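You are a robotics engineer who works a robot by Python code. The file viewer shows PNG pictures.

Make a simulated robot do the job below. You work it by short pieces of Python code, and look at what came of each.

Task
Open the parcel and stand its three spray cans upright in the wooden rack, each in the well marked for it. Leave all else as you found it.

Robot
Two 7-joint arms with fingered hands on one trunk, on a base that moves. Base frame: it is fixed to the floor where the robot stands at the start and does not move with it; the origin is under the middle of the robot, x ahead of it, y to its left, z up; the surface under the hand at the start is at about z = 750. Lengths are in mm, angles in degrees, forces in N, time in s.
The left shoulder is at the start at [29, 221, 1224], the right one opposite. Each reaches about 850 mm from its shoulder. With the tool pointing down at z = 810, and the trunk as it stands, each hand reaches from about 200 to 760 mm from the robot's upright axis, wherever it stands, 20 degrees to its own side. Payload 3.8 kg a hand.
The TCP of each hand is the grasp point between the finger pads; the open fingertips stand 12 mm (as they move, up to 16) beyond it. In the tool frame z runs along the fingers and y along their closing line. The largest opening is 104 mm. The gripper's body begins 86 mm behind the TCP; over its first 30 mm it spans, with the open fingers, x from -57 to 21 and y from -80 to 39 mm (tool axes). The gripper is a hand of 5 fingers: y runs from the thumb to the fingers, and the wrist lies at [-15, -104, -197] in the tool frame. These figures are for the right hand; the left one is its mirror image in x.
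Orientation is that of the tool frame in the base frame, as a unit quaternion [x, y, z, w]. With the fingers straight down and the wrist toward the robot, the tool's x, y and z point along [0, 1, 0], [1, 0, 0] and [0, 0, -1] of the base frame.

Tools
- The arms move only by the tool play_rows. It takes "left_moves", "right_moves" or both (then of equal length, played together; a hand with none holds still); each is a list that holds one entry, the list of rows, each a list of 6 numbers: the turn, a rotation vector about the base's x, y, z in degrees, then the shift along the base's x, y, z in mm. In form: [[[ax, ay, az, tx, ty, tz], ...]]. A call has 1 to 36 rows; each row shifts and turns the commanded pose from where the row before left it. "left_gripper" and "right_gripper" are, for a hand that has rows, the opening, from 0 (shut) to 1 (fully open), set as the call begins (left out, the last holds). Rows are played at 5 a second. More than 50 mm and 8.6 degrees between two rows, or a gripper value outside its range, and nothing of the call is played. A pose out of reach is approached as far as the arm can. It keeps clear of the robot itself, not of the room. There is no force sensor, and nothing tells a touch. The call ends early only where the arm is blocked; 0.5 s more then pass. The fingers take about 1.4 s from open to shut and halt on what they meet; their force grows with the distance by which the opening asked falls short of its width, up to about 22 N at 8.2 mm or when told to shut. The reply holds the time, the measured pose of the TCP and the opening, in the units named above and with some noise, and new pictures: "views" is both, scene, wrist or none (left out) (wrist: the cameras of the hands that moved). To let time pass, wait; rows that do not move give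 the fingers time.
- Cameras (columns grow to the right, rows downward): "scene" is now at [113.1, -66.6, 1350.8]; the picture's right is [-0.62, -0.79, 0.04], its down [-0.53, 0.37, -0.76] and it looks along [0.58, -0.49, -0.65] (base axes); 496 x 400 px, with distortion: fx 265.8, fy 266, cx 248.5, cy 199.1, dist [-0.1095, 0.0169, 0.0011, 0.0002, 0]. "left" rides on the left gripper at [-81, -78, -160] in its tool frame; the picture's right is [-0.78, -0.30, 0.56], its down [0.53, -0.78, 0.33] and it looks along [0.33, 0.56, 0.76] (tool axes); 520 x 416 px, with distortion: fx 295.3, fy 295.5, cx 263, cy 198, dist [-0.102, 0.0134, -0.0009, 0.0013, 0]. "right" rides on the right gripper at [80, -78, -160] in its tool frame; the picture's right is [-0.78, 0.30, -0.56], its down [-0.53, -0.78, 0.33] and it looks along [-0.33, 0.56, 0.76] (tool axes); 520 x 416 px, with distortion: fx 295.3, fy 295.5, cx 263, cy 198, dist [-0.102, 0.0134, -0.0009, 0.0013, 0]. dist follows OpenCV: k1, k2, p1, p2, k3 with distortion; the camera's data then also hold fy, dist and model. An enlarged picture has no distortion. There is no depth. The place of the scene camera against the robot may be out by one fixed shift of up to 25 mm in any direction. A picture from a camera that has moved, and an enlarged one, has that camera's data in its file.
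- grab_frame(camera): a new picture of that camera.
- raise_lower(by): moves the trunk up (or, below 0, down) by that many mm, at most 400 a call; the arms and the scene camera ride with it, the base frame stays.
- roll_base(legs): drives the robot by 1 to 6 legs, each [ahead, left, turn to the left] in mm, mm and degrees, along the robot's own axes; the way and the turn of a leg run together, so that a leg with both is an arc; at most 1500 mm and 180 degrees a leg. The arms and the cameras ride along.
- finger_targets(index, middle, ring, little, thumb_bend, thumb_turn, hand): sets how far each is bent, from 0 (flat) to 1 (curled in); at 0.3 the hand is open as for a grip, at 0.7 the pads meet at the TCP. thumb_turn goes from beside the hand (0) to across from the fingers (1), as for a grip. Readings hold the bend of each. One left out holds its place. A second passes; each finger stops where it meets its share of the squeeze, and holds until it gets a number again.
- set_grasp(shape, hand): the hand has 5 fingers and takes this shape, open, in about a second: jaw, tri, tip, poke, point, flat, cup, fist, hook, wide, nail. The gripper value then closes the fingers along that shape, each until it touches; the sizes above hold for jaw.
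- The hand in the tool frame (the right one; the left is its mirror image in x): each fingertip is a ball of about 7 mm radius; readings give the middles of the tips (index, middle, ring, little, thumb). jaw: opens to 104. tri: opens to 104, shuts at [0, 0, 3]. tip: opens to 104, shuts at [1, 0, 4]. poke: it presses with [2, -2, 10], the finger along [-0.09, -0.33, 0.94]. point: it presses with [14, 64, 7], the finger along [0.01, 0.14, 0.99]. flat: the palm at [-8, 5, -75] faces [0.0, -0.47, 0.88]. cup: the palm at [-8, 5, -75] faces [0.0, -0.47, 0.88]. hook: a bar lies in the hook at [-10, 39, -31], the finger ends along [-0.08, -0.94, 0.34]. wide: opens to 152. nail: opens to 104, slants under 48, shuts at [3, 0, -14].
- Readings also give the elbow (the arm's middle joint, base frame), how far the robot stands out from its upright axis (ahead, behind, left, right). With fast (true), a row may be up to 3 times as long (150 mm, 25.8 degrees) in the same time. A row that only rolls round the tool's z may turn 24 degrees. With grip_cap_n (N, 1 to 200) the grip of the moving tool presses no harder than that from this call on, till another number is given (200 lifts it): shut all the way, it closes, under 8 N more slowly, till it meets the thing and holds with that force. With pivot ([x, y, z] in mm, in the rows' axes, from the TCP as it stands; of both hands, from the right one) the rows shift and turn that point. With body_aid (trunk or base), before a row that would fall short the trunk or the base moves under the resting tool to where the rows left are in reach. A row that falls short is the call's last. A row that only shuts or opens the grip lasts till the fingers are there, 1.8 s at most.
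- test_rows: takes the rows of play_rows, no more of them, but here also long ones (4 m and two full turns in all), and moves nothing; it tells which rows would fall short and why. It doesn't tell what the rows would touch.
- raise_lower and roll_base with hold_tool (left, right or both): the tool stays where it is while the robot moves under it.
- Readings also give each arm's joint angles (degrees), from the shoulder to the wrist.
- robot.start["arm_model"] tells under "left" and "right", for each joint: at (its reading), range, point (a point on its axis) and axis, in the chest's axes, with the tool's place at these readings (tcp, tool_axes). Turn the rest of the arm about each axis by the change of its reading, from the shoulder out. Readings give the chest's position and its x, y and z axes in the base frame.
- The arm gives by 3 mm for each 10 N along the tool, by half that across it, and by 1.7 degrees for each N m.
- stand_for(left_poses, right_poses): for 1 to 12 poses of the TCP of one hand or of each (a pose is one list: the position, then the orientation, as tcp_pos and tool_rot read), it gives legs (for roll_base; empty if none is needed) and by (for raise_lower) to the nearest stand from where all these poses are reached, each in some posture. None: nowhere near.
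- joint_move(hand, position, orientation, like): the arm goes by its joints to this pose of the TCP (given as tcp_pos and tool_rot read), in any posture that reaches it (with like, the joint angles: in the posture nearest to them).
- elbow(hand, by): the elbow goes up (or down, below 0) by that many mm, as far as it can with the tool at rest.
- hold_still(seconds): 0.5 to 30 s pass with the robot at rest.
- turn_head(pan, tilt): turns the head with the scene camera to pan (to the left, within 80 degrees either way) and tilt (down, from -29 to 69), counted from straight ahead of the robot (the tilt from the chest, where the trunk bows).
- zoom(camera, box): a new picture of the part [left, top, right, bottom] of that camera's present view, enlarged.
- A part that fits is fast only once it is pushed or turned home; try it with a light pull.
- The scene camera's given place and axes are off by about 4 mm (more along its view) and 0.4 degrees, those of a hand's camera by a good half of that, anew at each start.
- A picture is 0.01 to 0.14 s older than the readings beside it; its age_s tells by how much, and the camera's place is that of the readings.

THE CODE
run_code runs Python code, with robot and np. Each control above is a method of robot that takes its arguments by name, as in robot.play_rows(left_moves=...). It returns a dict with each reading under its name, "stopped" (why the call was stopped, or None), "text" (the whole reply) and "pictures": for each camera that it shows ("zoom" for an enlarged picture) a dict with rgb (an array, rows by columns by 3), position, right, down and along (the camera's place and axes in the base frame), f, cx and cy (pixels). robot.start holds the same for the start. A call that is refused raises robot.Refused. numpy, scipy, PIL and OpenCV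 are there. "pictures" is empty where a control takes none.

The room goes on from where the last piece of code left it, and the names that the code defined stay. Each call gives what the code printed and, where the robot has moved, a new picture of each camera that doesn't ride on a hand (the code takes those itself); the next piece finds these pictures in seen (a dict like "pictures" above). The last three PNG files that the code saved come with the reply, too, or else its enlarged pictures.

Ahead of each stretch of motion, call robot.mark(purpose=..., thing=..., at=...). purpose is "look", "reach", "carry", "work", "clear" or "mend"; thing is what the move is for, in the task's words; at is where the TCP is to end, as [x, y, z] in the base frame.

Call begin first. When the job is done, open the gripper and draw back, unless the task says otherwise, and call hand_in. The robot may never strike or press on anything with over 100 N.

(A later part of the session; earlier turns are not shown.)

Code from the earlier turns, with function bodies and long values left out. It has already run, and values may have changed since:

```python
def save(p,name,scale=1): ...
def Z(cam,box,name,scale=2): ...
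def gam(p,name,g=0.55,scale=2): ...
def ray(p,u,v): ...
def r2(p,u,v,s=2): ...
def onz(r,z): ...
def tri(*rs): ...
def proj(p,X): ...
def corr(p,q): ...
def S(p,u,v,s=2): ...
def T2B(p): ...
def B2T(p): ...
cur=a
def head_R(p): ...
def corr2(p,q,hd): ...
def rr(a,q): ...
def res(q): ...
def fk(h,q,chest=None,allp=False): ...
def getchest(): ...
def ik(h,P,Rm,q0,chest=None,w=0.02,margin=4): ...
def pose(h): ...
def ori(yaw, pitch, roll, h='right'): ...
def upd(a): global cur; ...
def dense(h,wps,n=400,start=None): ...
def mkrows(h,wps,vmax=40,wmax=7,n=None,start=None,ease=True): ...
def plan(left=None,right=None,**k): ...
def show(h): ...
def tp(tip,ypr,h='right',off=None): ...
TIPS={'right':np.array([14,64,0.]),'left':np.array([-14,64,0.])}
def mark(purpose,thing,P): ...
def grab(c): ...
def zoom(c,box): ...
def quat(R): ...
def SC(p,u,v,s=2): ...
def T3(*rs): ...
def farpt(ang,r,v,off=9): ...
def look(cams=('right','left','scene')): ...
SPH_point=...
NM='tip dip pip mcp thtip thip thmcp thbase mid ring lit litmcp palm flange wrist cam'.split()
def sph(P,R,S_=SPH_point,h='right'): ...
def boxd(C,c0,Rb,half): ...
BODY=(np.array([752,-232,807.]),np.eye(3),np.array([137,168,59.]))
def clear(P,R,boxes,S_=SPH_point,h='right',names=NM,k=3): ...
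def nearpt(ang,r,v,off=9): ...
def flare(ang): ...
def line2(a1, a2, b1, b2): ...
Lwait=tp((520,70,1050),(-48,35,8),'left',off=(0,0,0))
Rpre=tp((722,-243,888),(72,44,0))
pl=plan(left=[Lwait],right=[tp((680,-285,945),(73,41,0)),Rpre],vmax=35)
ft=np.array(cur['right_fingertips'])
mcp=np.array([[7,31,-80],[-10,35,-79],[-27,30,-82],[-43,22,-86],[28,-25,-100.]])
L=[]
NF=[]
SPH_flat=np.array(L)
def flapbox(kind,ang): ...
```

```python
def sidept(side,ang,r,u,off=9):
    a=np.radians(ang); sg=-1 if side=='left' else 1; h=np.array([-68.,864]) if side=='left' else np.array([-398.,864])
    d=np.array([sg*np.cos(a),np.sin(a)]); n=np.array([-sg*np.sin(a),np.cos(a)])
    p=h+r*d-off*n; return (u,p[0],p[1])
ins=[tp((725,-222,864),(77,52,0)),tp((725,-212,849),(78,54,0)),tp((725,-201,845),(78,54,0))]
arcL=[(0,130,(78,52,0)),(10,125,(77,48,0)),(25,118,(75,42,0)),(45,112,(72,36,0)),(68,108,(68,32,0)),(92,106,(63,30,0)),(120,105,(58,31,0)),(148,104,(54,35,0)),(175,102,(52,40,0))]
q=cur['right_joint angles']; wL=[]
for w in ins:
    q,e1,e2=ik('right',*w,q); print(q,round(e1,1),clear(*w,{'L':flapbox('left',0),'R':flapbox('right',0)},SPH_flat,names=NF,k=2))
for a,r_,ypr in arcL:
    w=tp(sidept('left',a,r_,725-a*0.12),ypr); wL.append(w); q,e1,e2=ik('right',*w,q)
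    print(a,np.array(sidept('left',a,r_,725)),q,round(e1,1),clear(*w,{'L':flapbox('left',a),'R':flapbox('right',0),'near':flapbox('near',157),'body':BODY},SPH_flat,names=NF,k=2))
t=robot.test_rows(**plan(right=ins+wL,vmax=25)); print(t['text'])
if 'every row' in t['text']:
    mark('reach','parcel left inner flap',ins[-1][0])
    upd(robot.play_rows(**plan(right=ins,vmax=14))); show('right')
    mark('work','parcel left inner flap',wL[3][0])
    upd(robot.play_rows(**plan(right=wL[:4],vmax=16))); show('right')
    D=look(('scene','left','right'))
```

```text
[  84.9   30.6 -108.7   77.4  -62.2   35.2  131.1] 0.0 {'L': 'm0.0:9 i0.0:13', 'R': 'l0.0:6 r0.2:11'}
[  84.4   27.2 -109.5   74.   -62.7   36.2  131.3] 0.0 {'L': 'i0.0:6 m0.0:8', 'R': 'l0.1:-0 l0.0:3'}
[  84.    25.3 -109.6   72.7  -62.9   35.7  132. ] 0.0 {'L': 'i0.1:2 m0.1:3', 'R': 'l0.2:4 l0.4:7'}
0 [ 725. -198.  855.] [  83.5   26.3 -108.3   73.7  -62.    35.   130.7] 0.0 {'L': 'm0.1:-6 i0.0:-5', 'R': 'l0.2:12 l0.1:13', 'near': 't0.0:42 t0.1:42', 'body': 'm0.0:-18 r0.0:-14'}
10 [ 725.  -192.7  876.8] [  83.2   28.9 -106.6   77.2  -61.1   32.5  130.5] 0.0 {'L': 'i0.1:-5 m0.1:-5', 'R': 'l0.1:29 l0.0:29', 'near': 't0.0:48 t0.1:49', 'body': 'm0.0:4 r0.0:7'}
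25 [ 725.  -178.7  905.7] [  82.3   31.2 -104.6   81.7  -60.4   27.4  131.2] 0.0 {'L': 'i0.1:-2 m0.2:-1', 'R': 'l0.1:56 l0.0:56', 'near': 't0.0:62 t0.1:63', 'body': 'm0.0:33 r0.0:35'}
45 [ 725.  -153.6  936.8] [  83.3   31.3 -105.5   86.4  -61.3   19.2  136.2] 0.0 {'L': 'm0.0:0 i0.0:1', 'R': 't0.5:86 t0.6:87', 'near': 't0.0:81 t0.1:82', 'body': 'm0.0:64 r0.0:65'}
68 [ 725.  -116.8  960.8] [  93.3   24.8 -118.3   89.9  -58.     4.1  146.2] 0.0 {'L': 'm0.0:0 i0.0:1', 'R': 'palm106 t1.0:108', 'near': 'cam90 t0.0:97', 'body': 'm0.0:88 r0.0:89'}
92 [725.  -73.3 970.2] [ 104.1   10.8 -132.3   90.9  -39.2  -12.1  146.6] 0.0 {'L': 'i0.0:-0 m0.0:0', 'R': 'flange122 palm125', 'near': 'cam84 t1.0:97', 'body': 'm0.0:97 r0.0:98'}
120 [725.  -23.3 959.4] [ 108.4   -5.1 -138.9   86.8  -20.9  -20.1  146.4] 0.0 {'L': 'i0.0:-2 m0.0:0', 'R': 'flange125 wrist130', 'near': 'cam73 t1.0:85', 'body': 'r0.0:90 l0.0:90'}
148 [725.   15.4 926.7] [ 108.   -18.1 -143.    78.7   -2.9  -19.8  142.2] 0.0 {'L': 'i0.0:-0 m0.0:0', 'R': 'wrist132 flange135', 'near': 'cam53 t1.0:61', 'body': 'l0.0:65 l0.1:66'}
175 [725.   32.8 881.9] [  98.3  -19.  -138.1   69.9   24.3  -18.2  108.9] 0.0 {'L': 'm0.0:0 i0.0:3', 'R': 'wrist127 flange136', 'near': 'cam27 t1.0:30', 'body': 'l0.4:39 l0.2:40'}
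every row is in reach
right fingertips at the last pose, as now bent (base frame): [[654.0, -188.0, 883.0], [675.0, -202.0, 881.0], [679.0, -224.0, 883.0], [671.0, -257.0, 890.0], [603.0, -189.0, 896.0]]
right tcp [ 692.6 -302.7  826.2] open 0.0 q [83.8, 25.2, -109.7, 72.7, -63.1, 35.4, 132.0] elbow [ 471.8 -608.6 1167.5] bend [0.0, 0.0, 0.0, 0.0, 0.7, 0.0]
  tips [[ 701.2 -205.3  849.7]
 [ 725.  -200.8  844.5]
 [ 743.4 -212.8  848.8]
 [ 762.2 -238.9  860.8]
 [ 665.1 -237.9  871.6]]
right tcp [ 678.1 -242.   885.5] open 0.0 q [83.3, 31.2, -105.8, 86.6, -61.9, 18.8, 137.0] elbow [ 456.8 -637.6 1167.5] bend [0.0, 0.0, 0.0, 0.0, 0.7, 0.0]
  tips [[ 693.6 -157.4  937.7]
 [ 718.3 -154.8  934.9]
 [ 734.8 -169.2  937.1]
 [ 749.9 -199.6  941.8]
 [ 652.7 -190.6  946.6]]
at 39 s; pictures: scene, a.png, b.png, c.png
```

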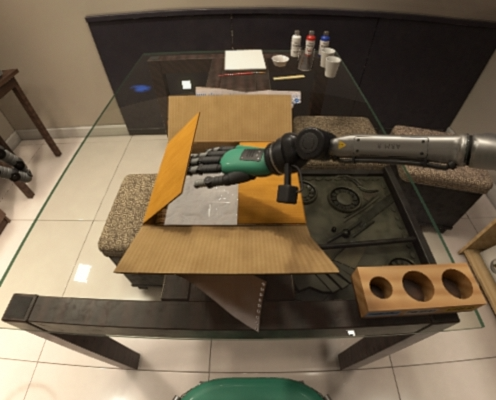

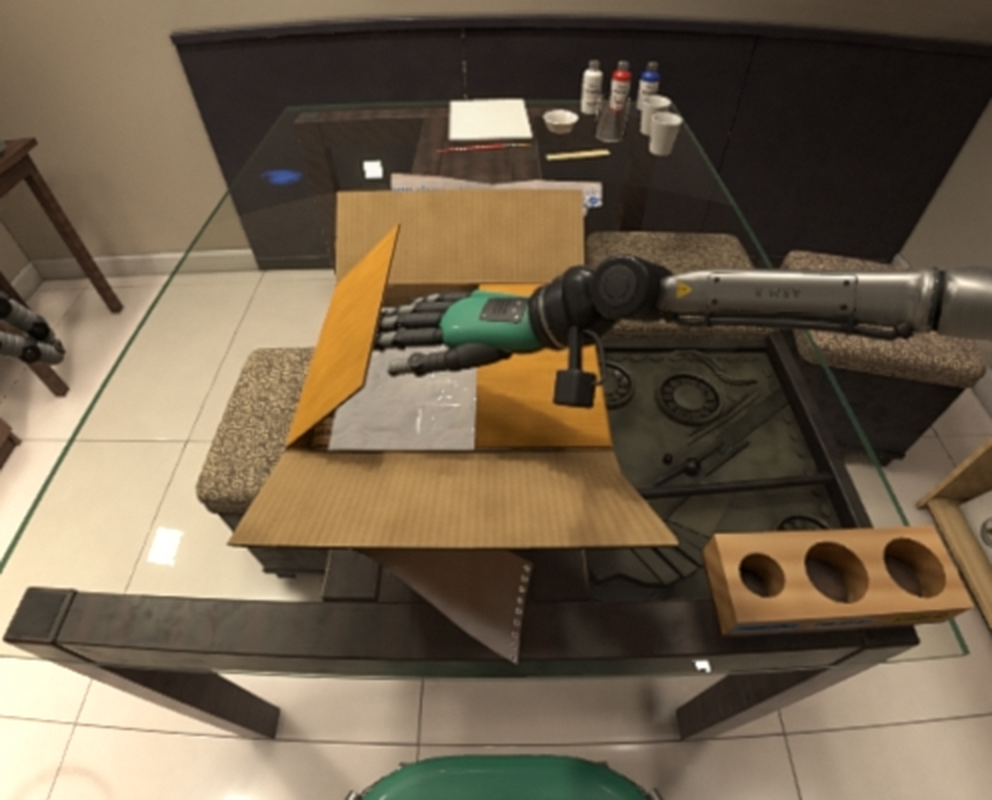

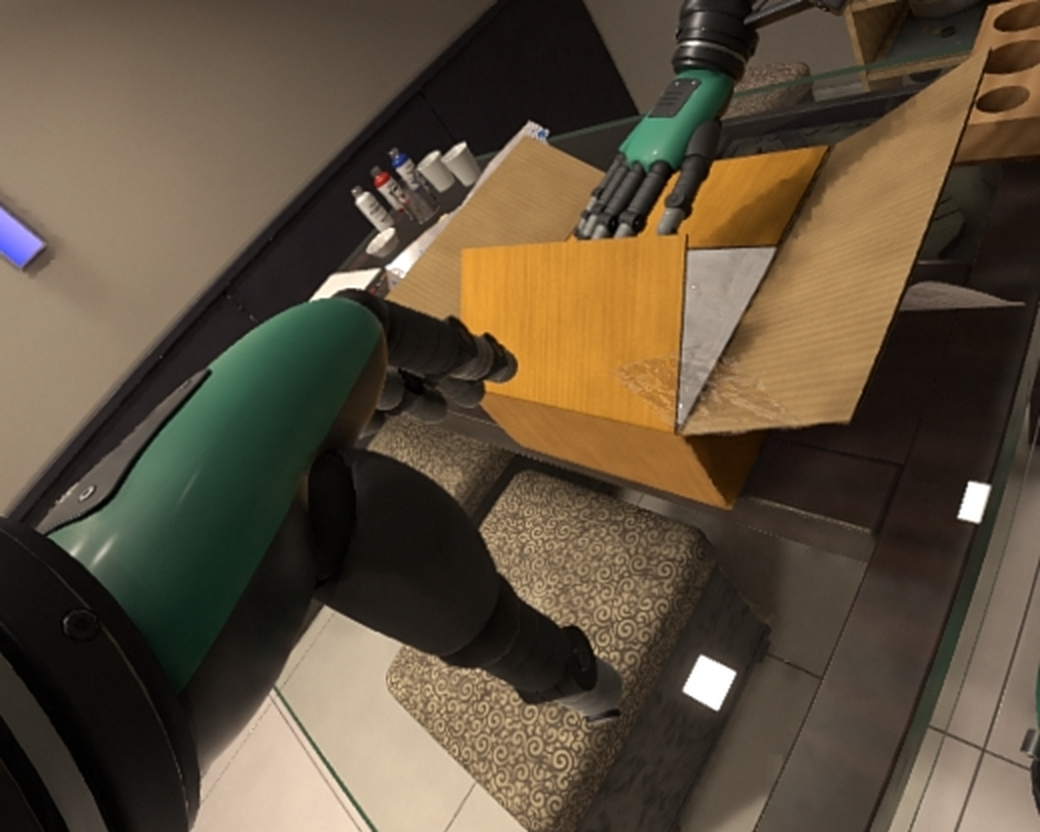

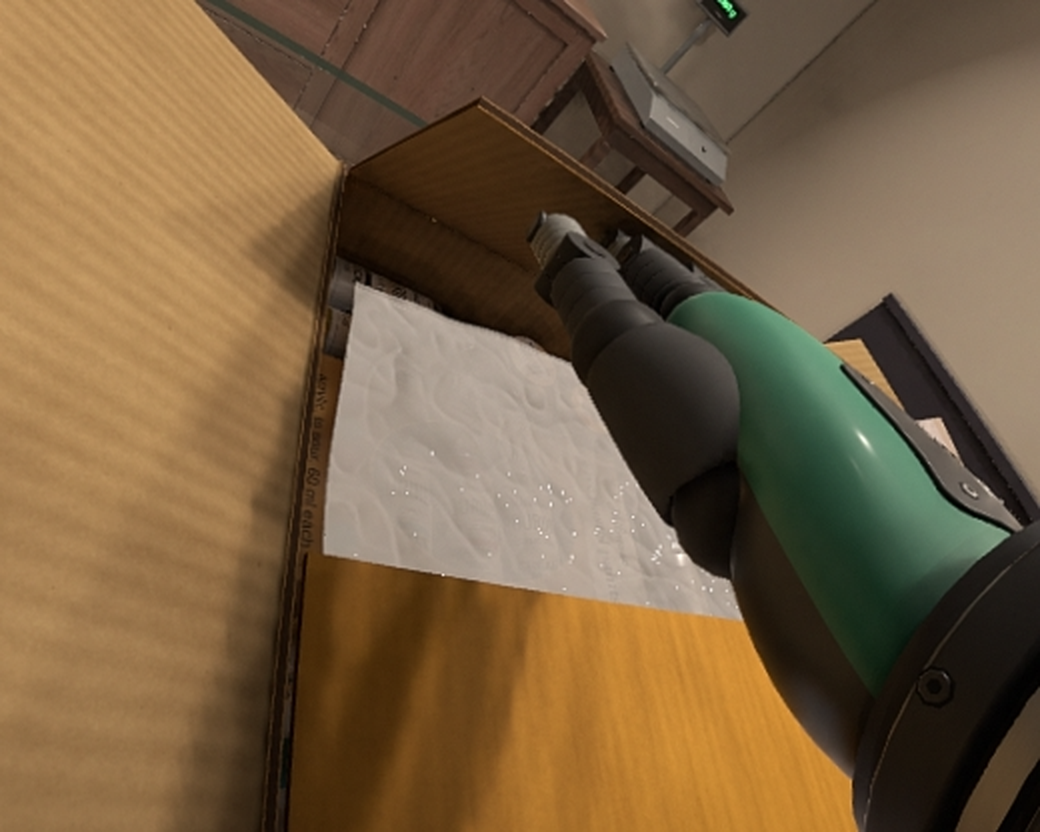

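```python
arcL2=[(68,108,(68,33,2)),(92,106,(64,32,4)),(120,105,(59,34,6)),(148,104,(55,39,8)),(172,102,(53,45,8))]
w1=[tp(sidept('left',a,r_,725-a*0.1),ypr) for a,r_,ypr in arcL2]
print(clear(*w1[-1],{'L':flapbox('left',172),'near':flapbox('near',157),'body':BODY},SPH_flat,names=NF,k=2))
Rwait=tp((560,-590,1050),(48,38,8),off=(0,0,0))
w2=[tp((706,-10,940),(54,42,8)),tp((690,-200,1020),(55,40,8)),Rwait]
t=robot.test_rows(**plan(right=w1+w2,vmax=45)); print(t['text'])
if 'every row' in t['text']:
    mark('work','parcel left inner flap',w1[-1][0])
    upd(robot.play_rows(**plan(right=w1,vmax=22))); show('right')
    mark('clear','parcel left inner flap',Rwait[0])
    upd(robot.play_rows(**plan(right=w2,vmax=45))); show('right')
    D=look(('scene','left','right'))
```

```text
{'L': 'm0.0:0 r0.0:4', 'near': 't1.0:52 t0.9:53', 'body': 'l0.1:43 l0.2:43'}
every row is in reach
right fingertips at the last pose, as now bent (base frame): [[412.0, -700.0, 1100.0], [431.0, -717.0, 1094.0], [431.0, -740.0, 1095.0], [418.0, -771.0, 1098.0], [361.0, -694.0, 1114.0]]
right tcp [629.6 -34.9 856.7] open 0.0 q [79.4, -6.9, -106.5, 68.2, 48.9, -33.8, 54.6] elbow [ 476.2 -448.3 1144.4] bend [0.0, 0.0, 0.0, 0.0, 0.32, 0.0]
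  tips [[685.4  38.5 895.4]
 [709.3  31.3 889.9]
 [718.5  11.3 890.4]
 [721.1 -22.3 896.6]
 [637.8  25.8 913.9]]
right tcp [ 559.3 -588.5 1049.2] open 0.0 q [106.8, 105.7, -103.7, 125.3, 116.9, -46.6, -32.2] elbow [ 151.9 -799.2 1202.7] bend [0.0, 0.0, 0.0, 0.0, 0.7, 0.0]
  tips [[ 618.3 -525.  1099. ]
 [ 640.6 -533.5 1094.6]
 [ 649.  -554.8 1093.8]
 [ 648.  -588.9 1096.9]
 [ 567.9 -535.5 1112.9]]
at 47 s; pictures: scene, a.png, b.png, c.png
```

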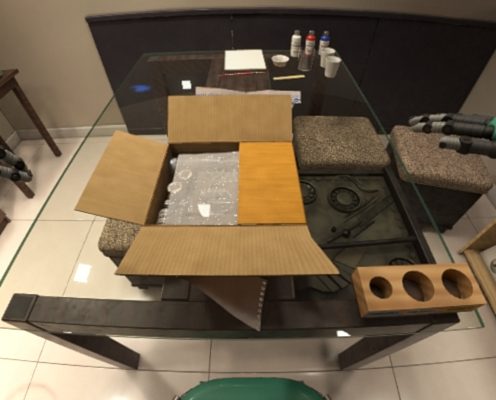

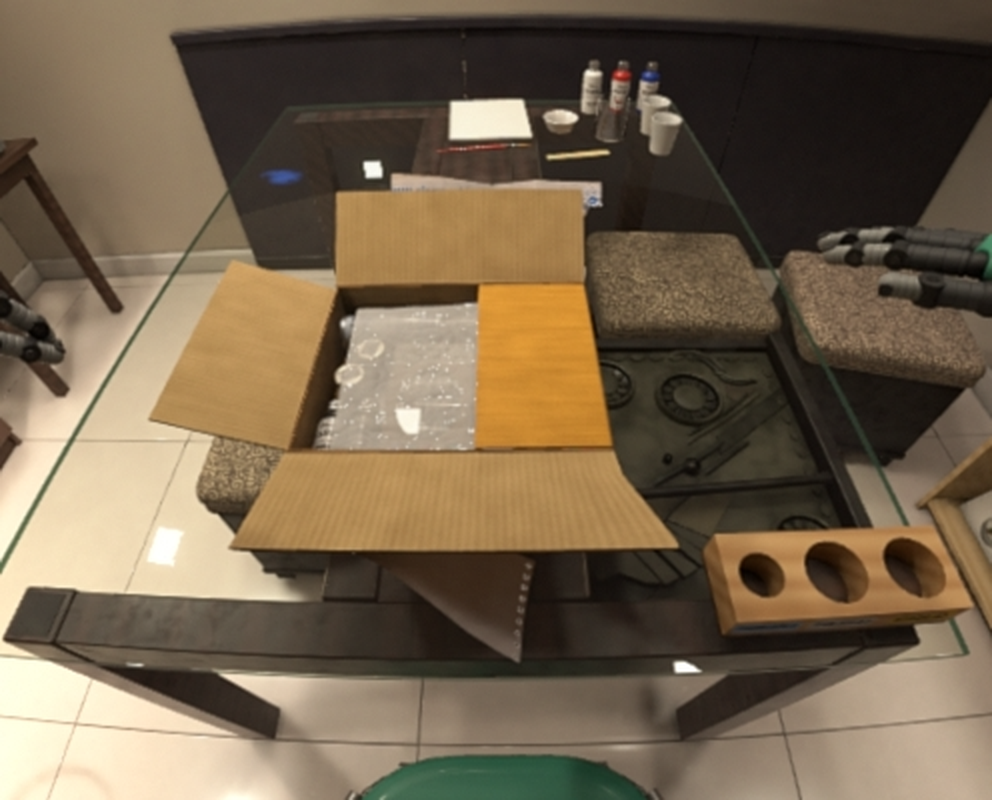

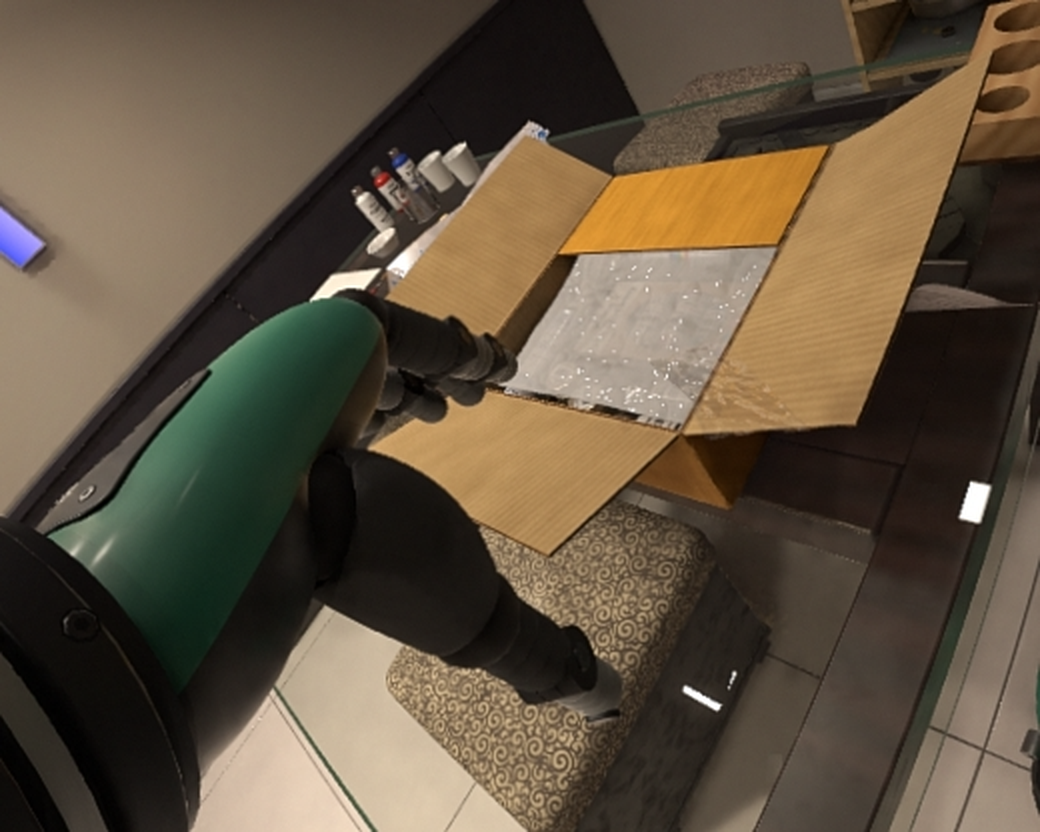

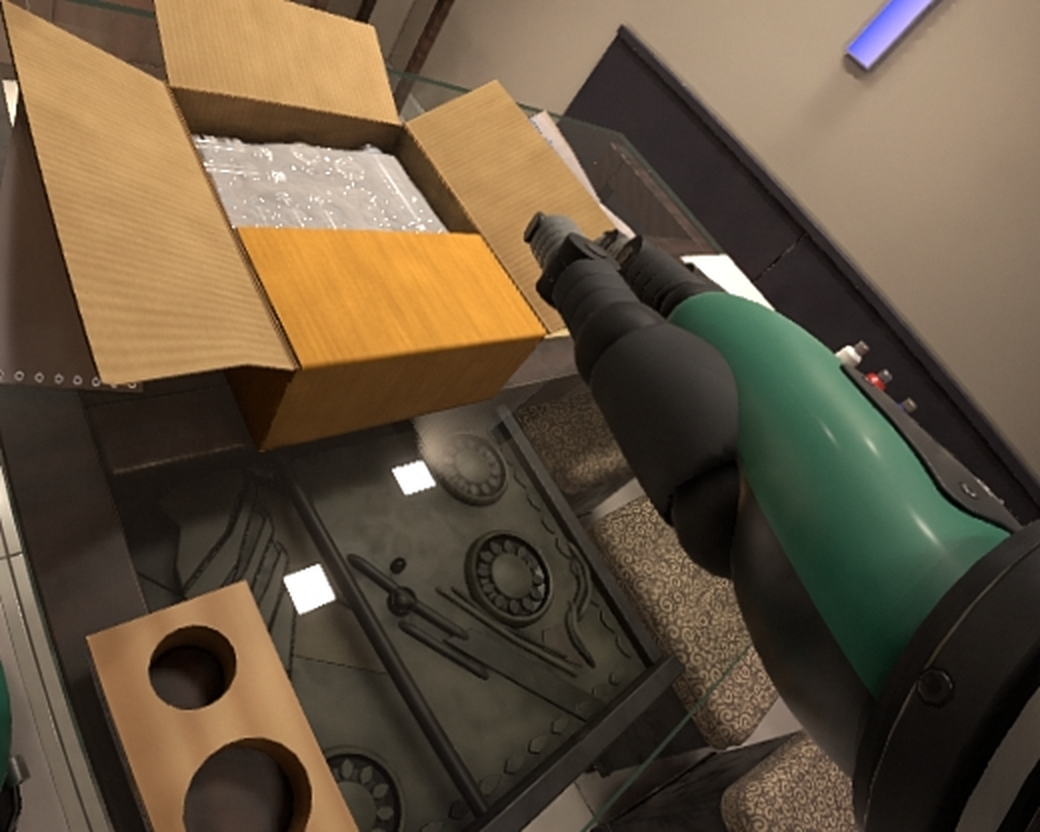

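```python
rw=zoom('right',[20,270,200,416]); 
def tl(tip,ypr): return tp(tip,ypr,'left')
insR=[tl((690,-120,975),(-62,40,4)),tl((722,-232,872),(-74,45,0)),tl((725,-254,850),(-75,46,0)),tl((725,-266,847),(-75,46,0))]
arcR=[(0,129,(-75,46,0)),(10,125,(-75,44,0)),(25,118,(-73,40,0)),(45,112,(-70,36,0)),(68,108,(-66,33,2)),(92,106,(-62,32,4)),(120,105,(-57,34,6)),(150,104,(-53,39,8)),(182,102,(-50,47,10))]
q=cur['left_joint angles']; wR=[]
OB=lambda a:{'L':flapbox('left',150),'R':flapbox('right',a),'near':flapbox('near',157)}
for w in insR:
    q,e1,e2=ik('left',*w,q); print(q,round(e1,1),clear(*w,OB(0),SPH_flat,'left',names=NF,k=2))
for a,r_,ypr in arcR:
    w=tl(sidept('right',a,r_,725),ypr); wR.append(w); q,e1,e2=ik('left',*w,q)
    print(a,np.array(sidept('right',a,r_,725)),q,round(e1,1),clear(*w,dict(OB(a),body=BODY),SPH_flat,'left',names=NF,k=2))
t=robot.test_rows(**plan(left=insR+wR,vmax=35)); print(t['text'])
```

```text
[-62.  105.8  41.4 104.6 145.2 -31.8 -70.4] 0.0 {'L': 'palm85 l0.0:93', 'R': 'm0.0:171 i0.0:171', 'near': 't0.0:108 t0.1:110'}
[-62.  143.   28.2  98.9 160.  -12.6 -76.4] 35.1 {'L': 'wrist46 flange50', 'R': 'm0.0:22 i0.0:26', 'near': 't0.0:40 t0.1:41'}
[-62.  143.   28.  101.7 160.   -8.6 -77.2] 57.6 {'L': 'wrist42 flange45', 'R': 'i0.0:6 m0.0:7', 'near': 't0.4:34 t0.2:35'}
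[-62.  143.   28.4 102.8 160.   -7.2 -77. ] 64.1 {'L': 'wrist46 flange49', 'R': 'i0.1:1 m0.1:2', 'near': 't0.4:33 t0.5:33'}
0 [ 725. -269.  855.] [-62.  143.   29.1 102.5 160.   -8.  -76.7] 59.7 {'L': 'wrist54 flange57', 'R': 'm0.1:-6 i0.0:-4', 'near': 't0.2:37 t0.4:37', 'body': 'm0.0:-18 r0.0:-15'}
10 [ 725.  -273.3  876.8] [-62.  143.   30.8 101.8 160.   -9.4 -75.8] 49.5 {'L': 'wrist66 flange71', 'R': 'i0.1:-6 m0.1:-4', 'near': 't0.0:45 t0.1:46', 'body': 'm0.0:4 r0.0:7'}
25 [ 725.  -287.3  905.7] [-62.  143.   33.2 102.7 160.   -8.3 -72.8] 40.0 {'L': 'wrist80 flange88', 'R': 'i0.1:-2 m0.2:-1', 'near': 't0.0:61 t0.1:62', 'body': 'm0.0:33 r0.0:35'}
45 [ 725.  -312.4  936.8] [-62.  143.   36.2 105.  160.   -4.7 -68.8] 34.3 {'L': 'wrist102 flange114', 'R': 'm0.0:0 i0.0:0', 'near': 't0.0:83 t0.1:84', 'body': 'm0.0:64 r0.0:65'}
68 [ 725.  -349.2  960.8] [-62.  143.   34.8 107.6  78.2  10.4  18. ] 39.2 {'L': 'wrist131 flange145', 'R': 'i0.0:-0 m0.0:0', 'near': 'cam96 t0.0:102', 'body': 'm0.0:88 r0.0:88'}
92 [ 725.  -392.7  970.2] [-62.  143.   39.  112.8 126.1   9.3 -24.2] 60.4 {'L': 'wrist161 flange178', 'R': 'i0.0:-2 m0.0:0', 'near': 'cam99 t1.0:107', 'body': 'r0.0:97 m0.0:97'}
120 [ 725.  -442.7  959.4] [-62.  143.   42.4 117.4 160.   12.3 -51.8] 99.8 {'L': 'wrist198 flange220', 'R': 'i0.0:-2 m0.0:0', 'near': 'cam95 t1.0:99', 'body': 'l0.0:88 r0.0:89'}
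150 [ 725.  -483.6  923.8] [-62.  143.   41.9 119.8 160.   13.8 -47.2] 145.6 {'L': 'wrist233 flange257', 'R': 'm0.0:0 i0.0:1', 'near': 't0.8:77 t0.6:77', 'body': 'l0.0:61 l0.1:63'}
182 [ 725.  -500.3  869.4] [-62.  143.   39.6 120.8 160.   13.5 -43.2] 182.1 {'L': 'wrist254 flange278', 'R': 'm0.0:0 r0.0:0', 'near': 't1.0:47 t0.9:47', 'body': 'l0.4:35 l0.2:36'}
every row is in reach
left fingertips at the last pose, as now bent (base frame): [[480.0, -682.0, 845.0], [495.0, -675.0, 842.0], [510.0, -668.0, 844.0], [523.0, -655.0, 861.0], [429.0, -577.0, 834.0]]
at 47 s; pictures: scene, 115_zoom.png
```

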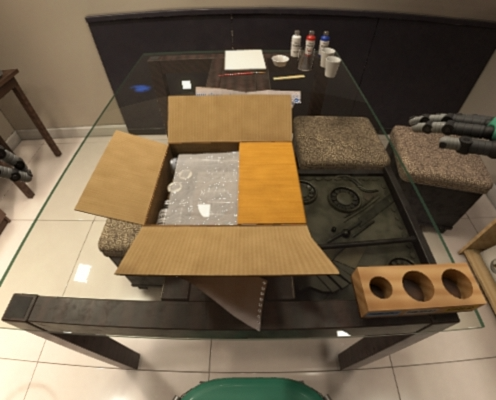

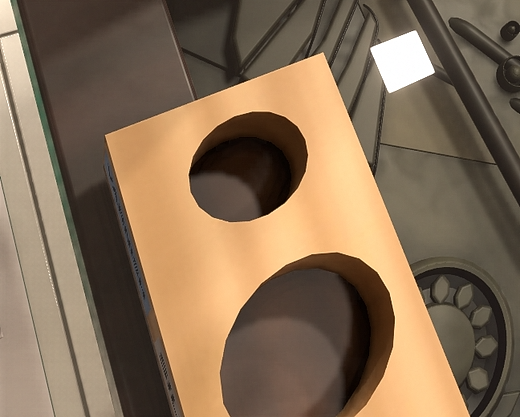

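```python
mark('reach','parcel right inner flap',insR[-1][0])
upd(robot.set_grasp(shape='flat',hand='left'))
upd(robot.play_rows(**plan(left=[insR[0],tl((720,-225,882),(-74,45,0))],vmax=40))); show('left')
D=look(('scene','left','right'))
```

```text
left tcp [ 681.1 -130.6  847.8] open 0.0 q [36.0, 39.4, -36.0, 83.2, 86.2, -66.0, -59.8] elbow [ 347.   103.1 1034.4] bend [0.01, 0.0, 0.01, 0.02, 0.7, 0.0]
  tips [[ 694.8 -220.2  881.8]
 [ 718.1 -226.5  881. ]
 [ 736.  -210.7  880.6]
 [ 751.4 -180.9  890.5]
 [ 656.9 -188.8  902.4]]
at 50 s; pictures: scene, a.png, b.png, c.png
```

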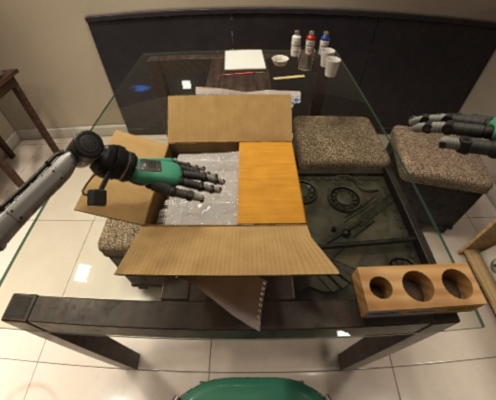

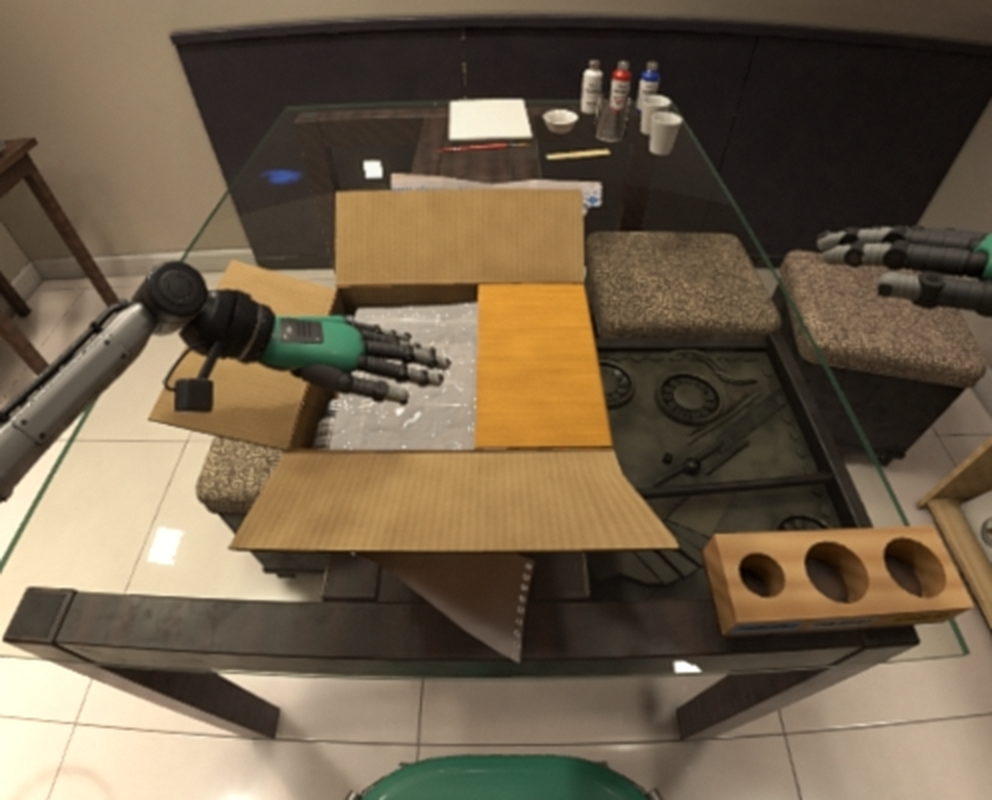

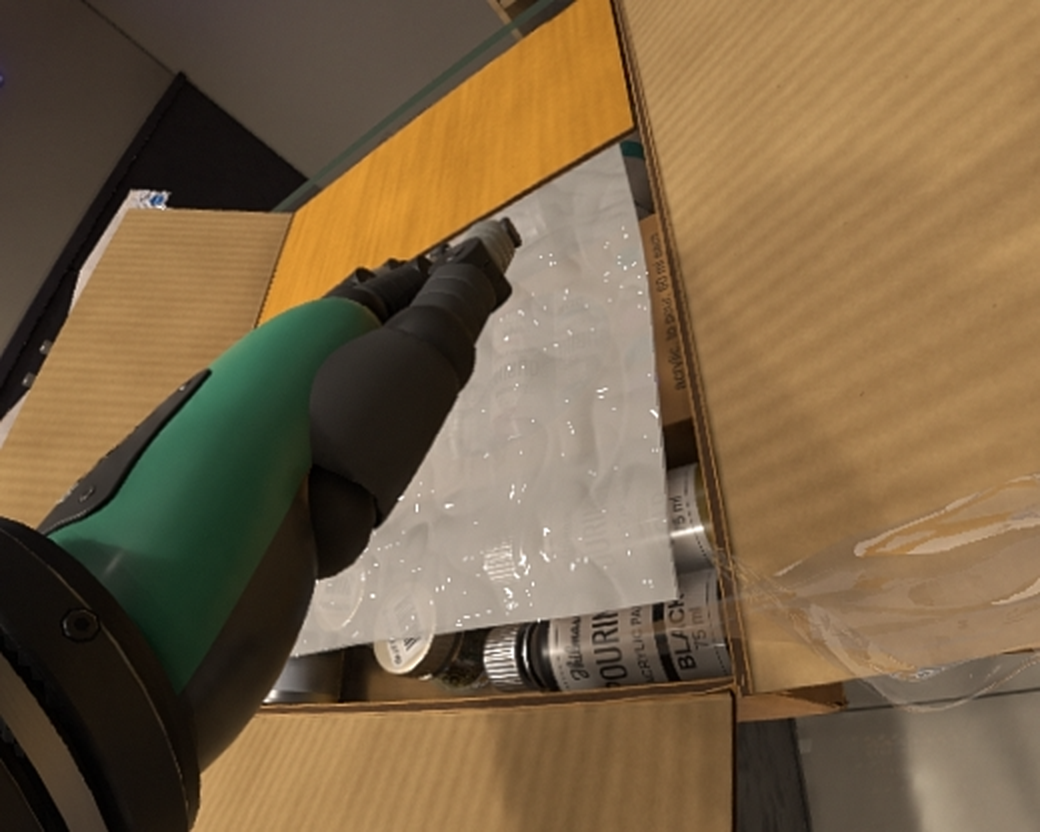

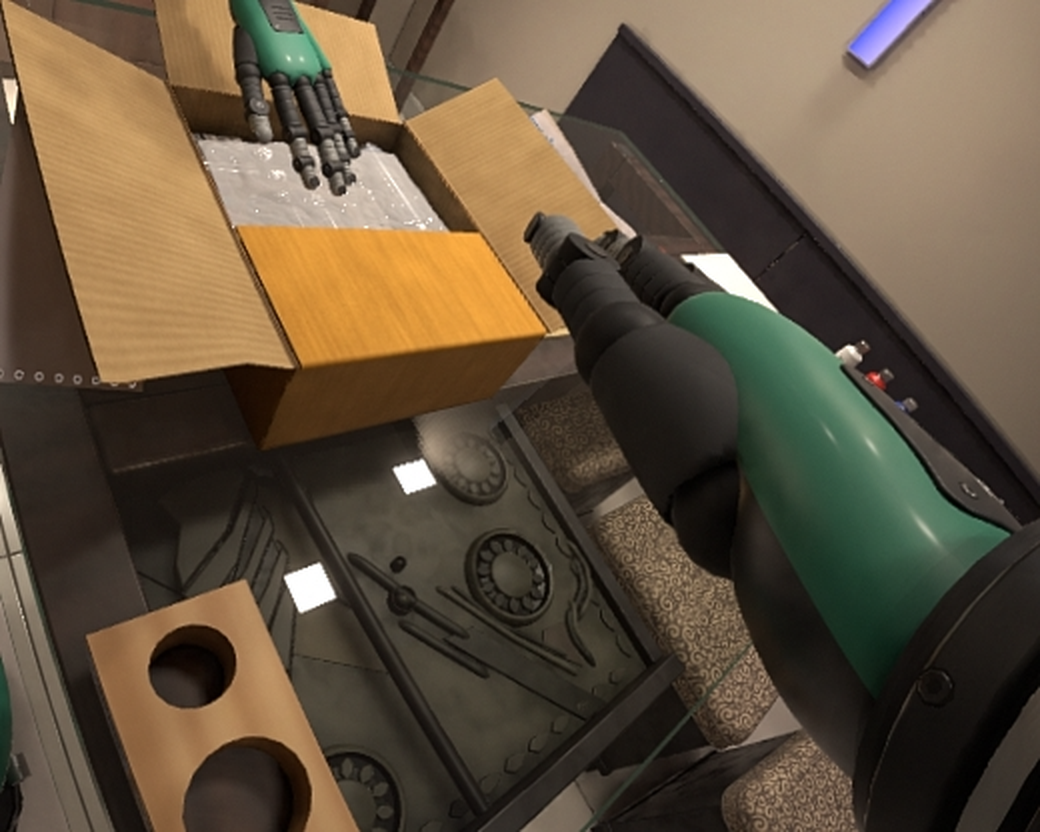

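```python
DL0=dict(D); k1=zoom('left',[130,200,380,370]); k2=zoom('scene',[145,135,250,235]); 
mark('reach','parcel right inner flap',insR[-1][0])
upd(robot.play_rows(**plan(left=[tl((724,-248,855),(-75,46,0)),tl((725,-266,847),(-75,46,0))],vmax=16))); show('left')
DL1={'left':grab('left')}
mark('work','parcel right inner flap',wR[3][0])
upd(robot.play_rows(**plan(left=wR[:4],vmax=16))); show('left')
D=look(('scene','left','right'))
```

```text
left tcp [ 688.4 -170.   813.7] open 0.0 q [37.5, 32.8, -39.7, 77.7, 81.5, -63.0, -60.0] elbow [ 362.1   72.7 1023.6] bend [0.01, 0.0, 0.01, 0.02, 0.7, 0.0]
  tips [[ 701.3 -260.5  847. ]
 [ 725.  -266.6  847.5]
 [ 742.8 -250.9  845.2]
 [ 759.2 -222.4  856.6]
 [ 663.8 -229.   867.3]]
left tcp [ 682.  -225.6  887.5] open 0.0 q [34.7, 33.4, -36.2, 91.3, 80.7, -58.2, -47.4] elbow [ 350.8   75.9 1020.8] bend [0.0, 0.0, 0.01, 0.02, 0.7, 0.0]
  tips [[ 699.6 -308.3  935.6]
 [ 723.8 -311.8  936.1]
 [ 741.  -294.8  935.3]
 [ 753.8 -263.2  940.4]
 [ 658.9 -277.1  948.8]]
at 54 s; pictures: scene, a.png, b.png, c.png
```

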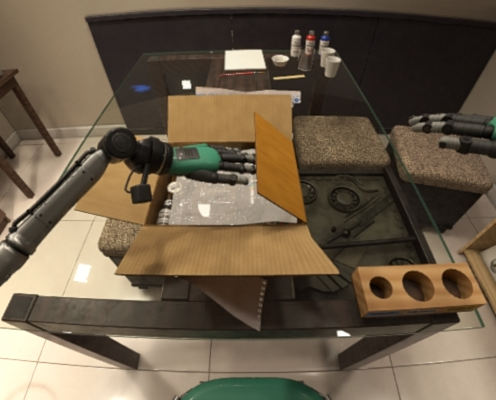

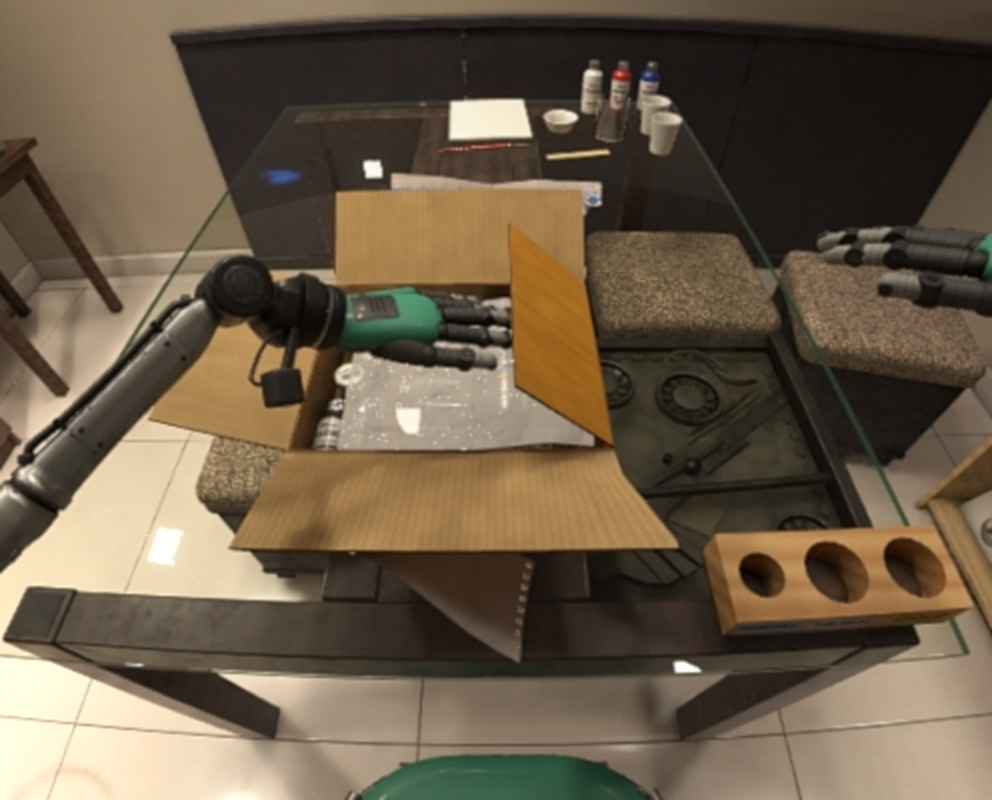

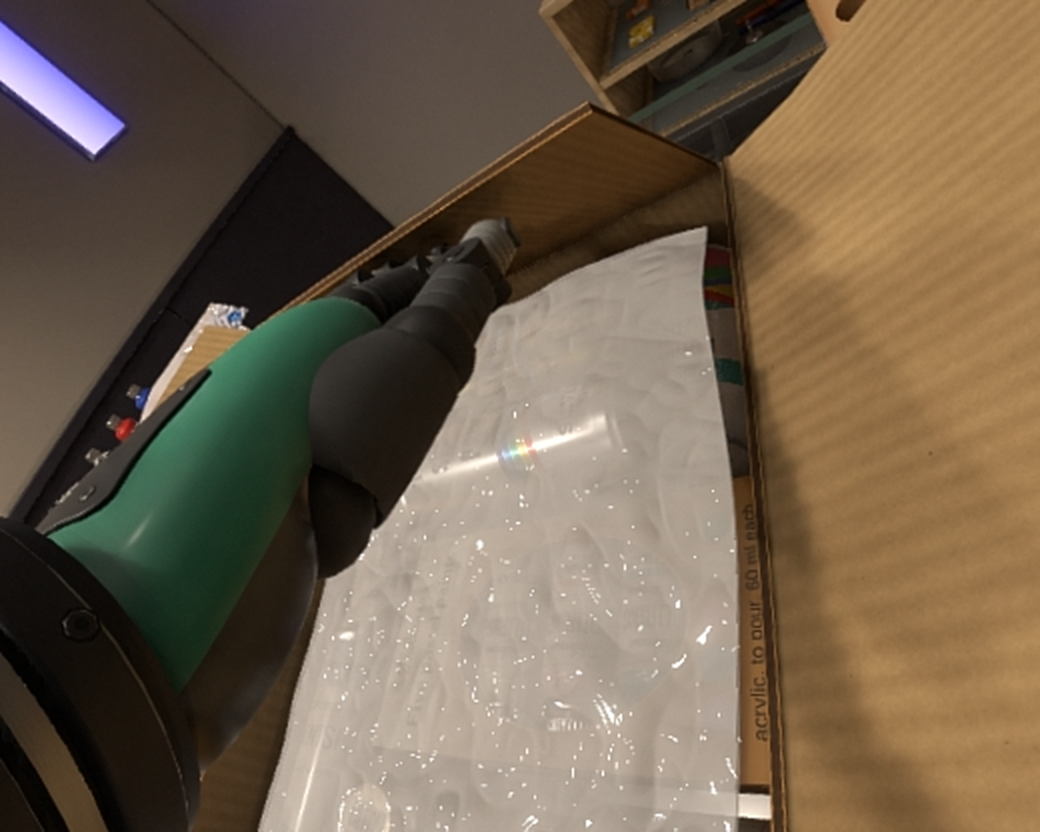

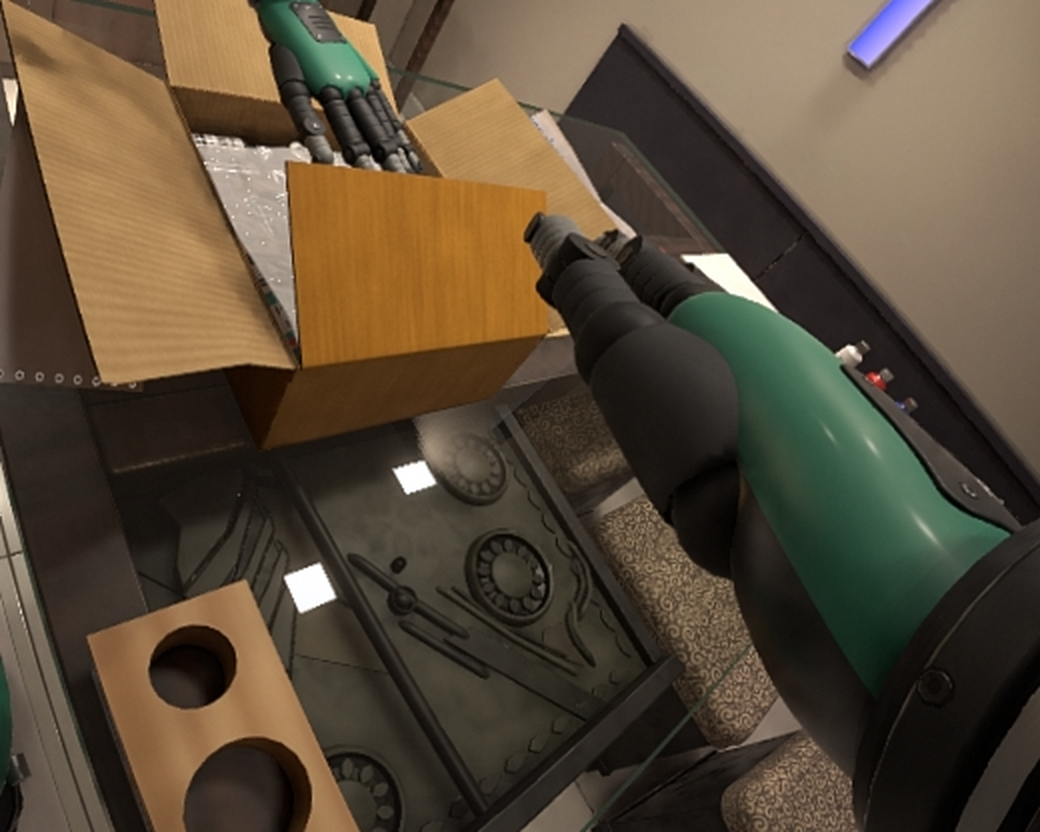

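```python
DL2=dict(D); k3=zoom('left',[200,80,400,260])
mark('work','parcel right inner flap',wR[-1][0])
upd(robot.play_rows(**plan(left=wR[4:],vmax=22))); show('left')
DL3={'left':grab('left')}
w2=[tl((722,-470,935),(-52,46,10)),tl((700,-300,1000),(-55,50,8)),tl((680,-150,1000),(-55,52,5))]
mark('clear','parcel right inner flap',w2[-1][0])
upd(robot.play_rows(**plan(left=w2,vmax=42))); show('left')
D=look(('scene','left','right'))
```

```text
left tcp [ 640.4 -439.7  839.5] open 0.0 q [36.0, 4.0, -53.7, 85.2, 24.7, -58.2, 14.8] elbow [374.1 -73.7 985. ] bend [0.0, 0.0, 0.0, 0.03, 0.7, 0.0]
  tips [[ 702.8 -509.   875.4]
 [ 725.7 -499.8  869.3]
 [ 733.3 -477.   866.1]
 [ 730.6 -444.1  873.4]
 [ 656.1 -499.   896. ]]
left tcp [605.3 -75.3 980.4] open 0.0 q [22.1, 58.2, -14.6, 118.1, 79.4, -73.1, -16.8] elbow [ 277.9  173.8 1082.6] bend [0.0, 0.0, 0.02, 0.06, 0.7, 0.0]
  tips [[ 656.2 -156.6 1008.4]
 [ 680.3 -150.4 1002.8]
 [ 690.4 -127.1  999.8]
 [ 693.4  -95.4 1009.8]
 [ 611.6 -141.5 1030.6]]
at 60 s; pictures: scene, a.png, b.png, c.png
```

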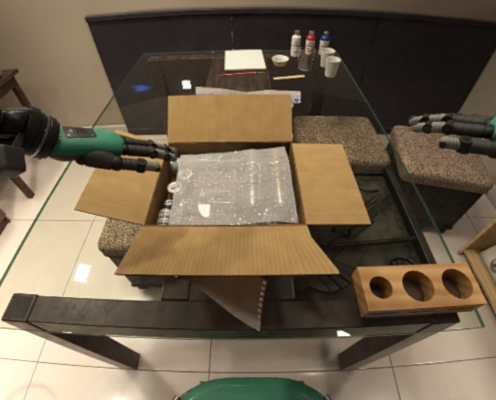

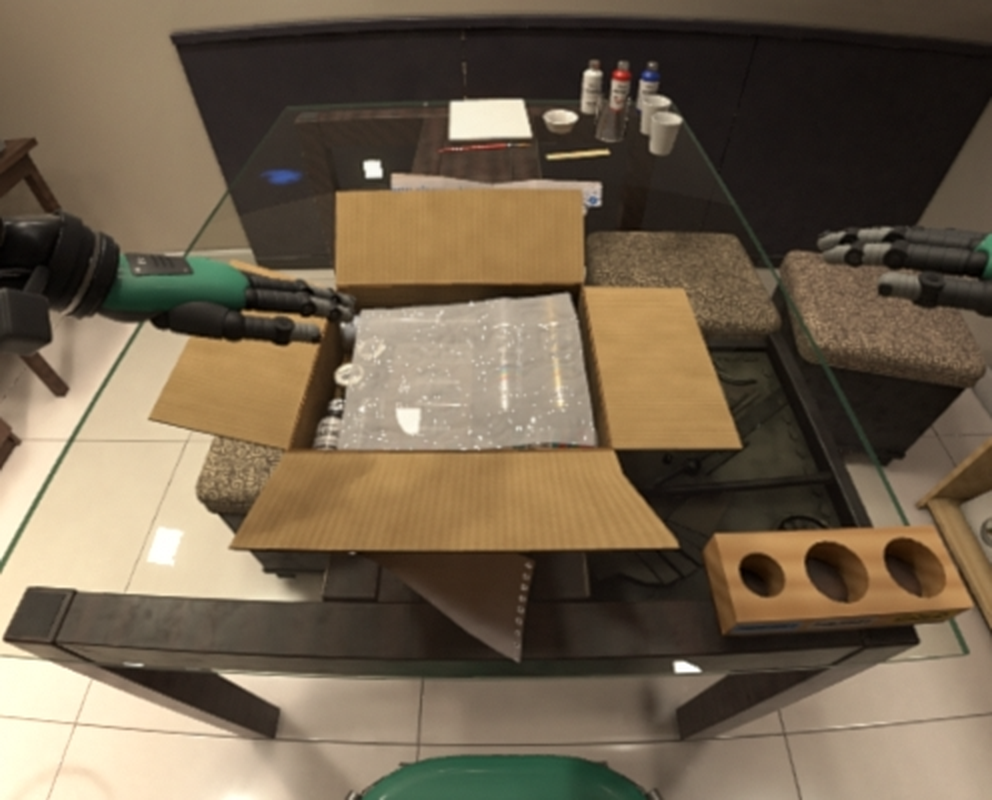

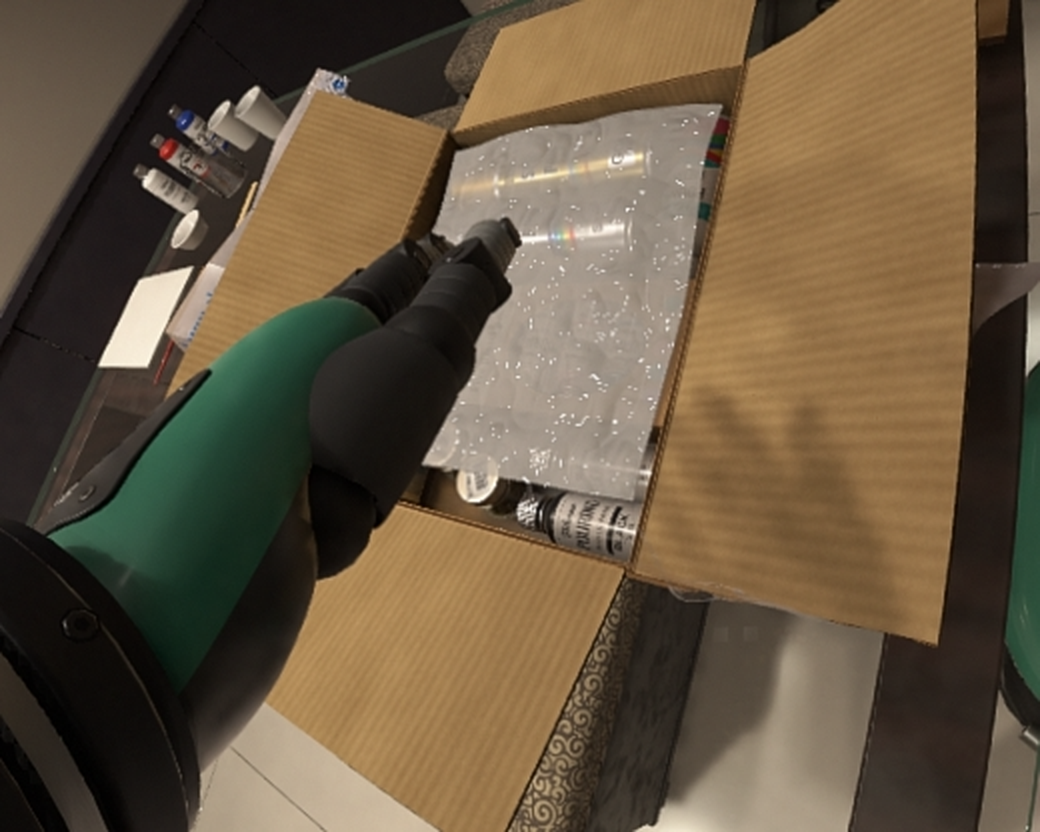

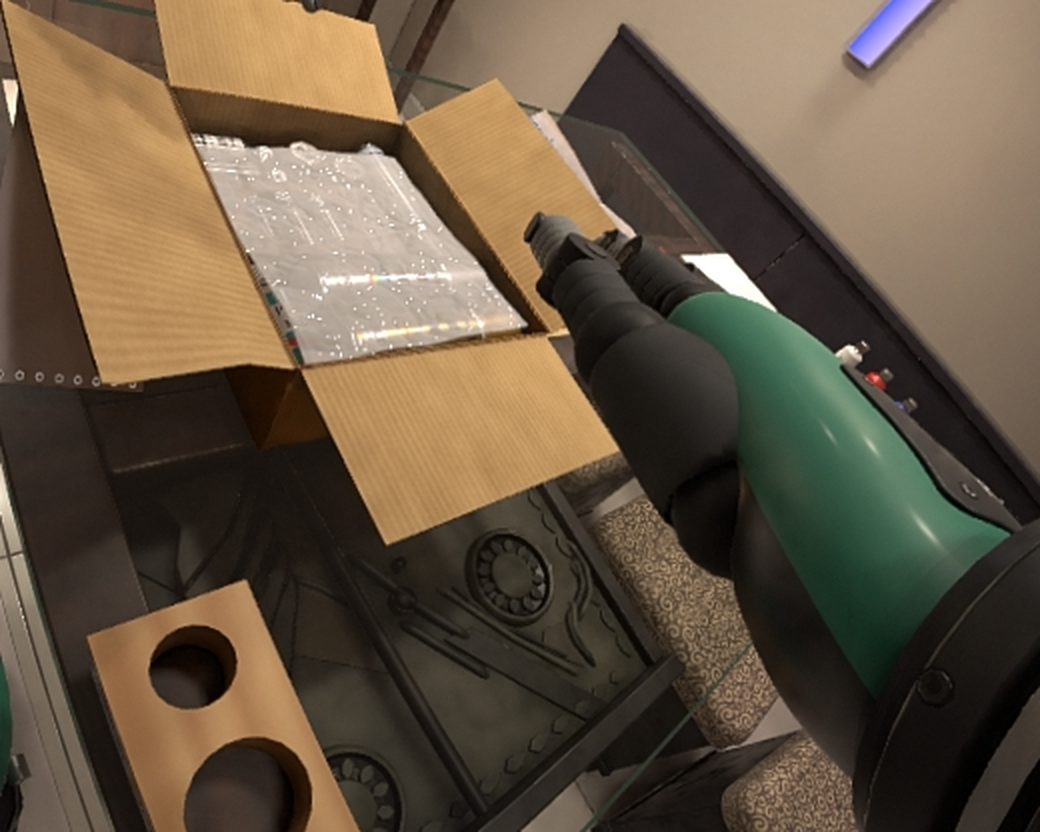

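```python
def enh(p,name,lo=2,hi=99.5,scale=2,g=1.0):
    a=p['rgb'].astype(float); l_,h_=np.percentile(a,lo),np.percentile(a,hi)
    save({'rgb':(255*np.clip((a-l_)/(h_-l_),0,1)**g).astype(np.uint8)},name,scale)
m1=zoom('scene',[205,138,315,232]); enh(m1,'a.png',g=1.3)
m2=zoom('left',[210,25,385,165]); enh(m2,'b.png',g=1.3)
m3=zoom('right',[105,80,280,200]); enh(m3,'c.png',g=1.3)
```

```text
at 60 s; pictures: a.png, b.png, c.png
```

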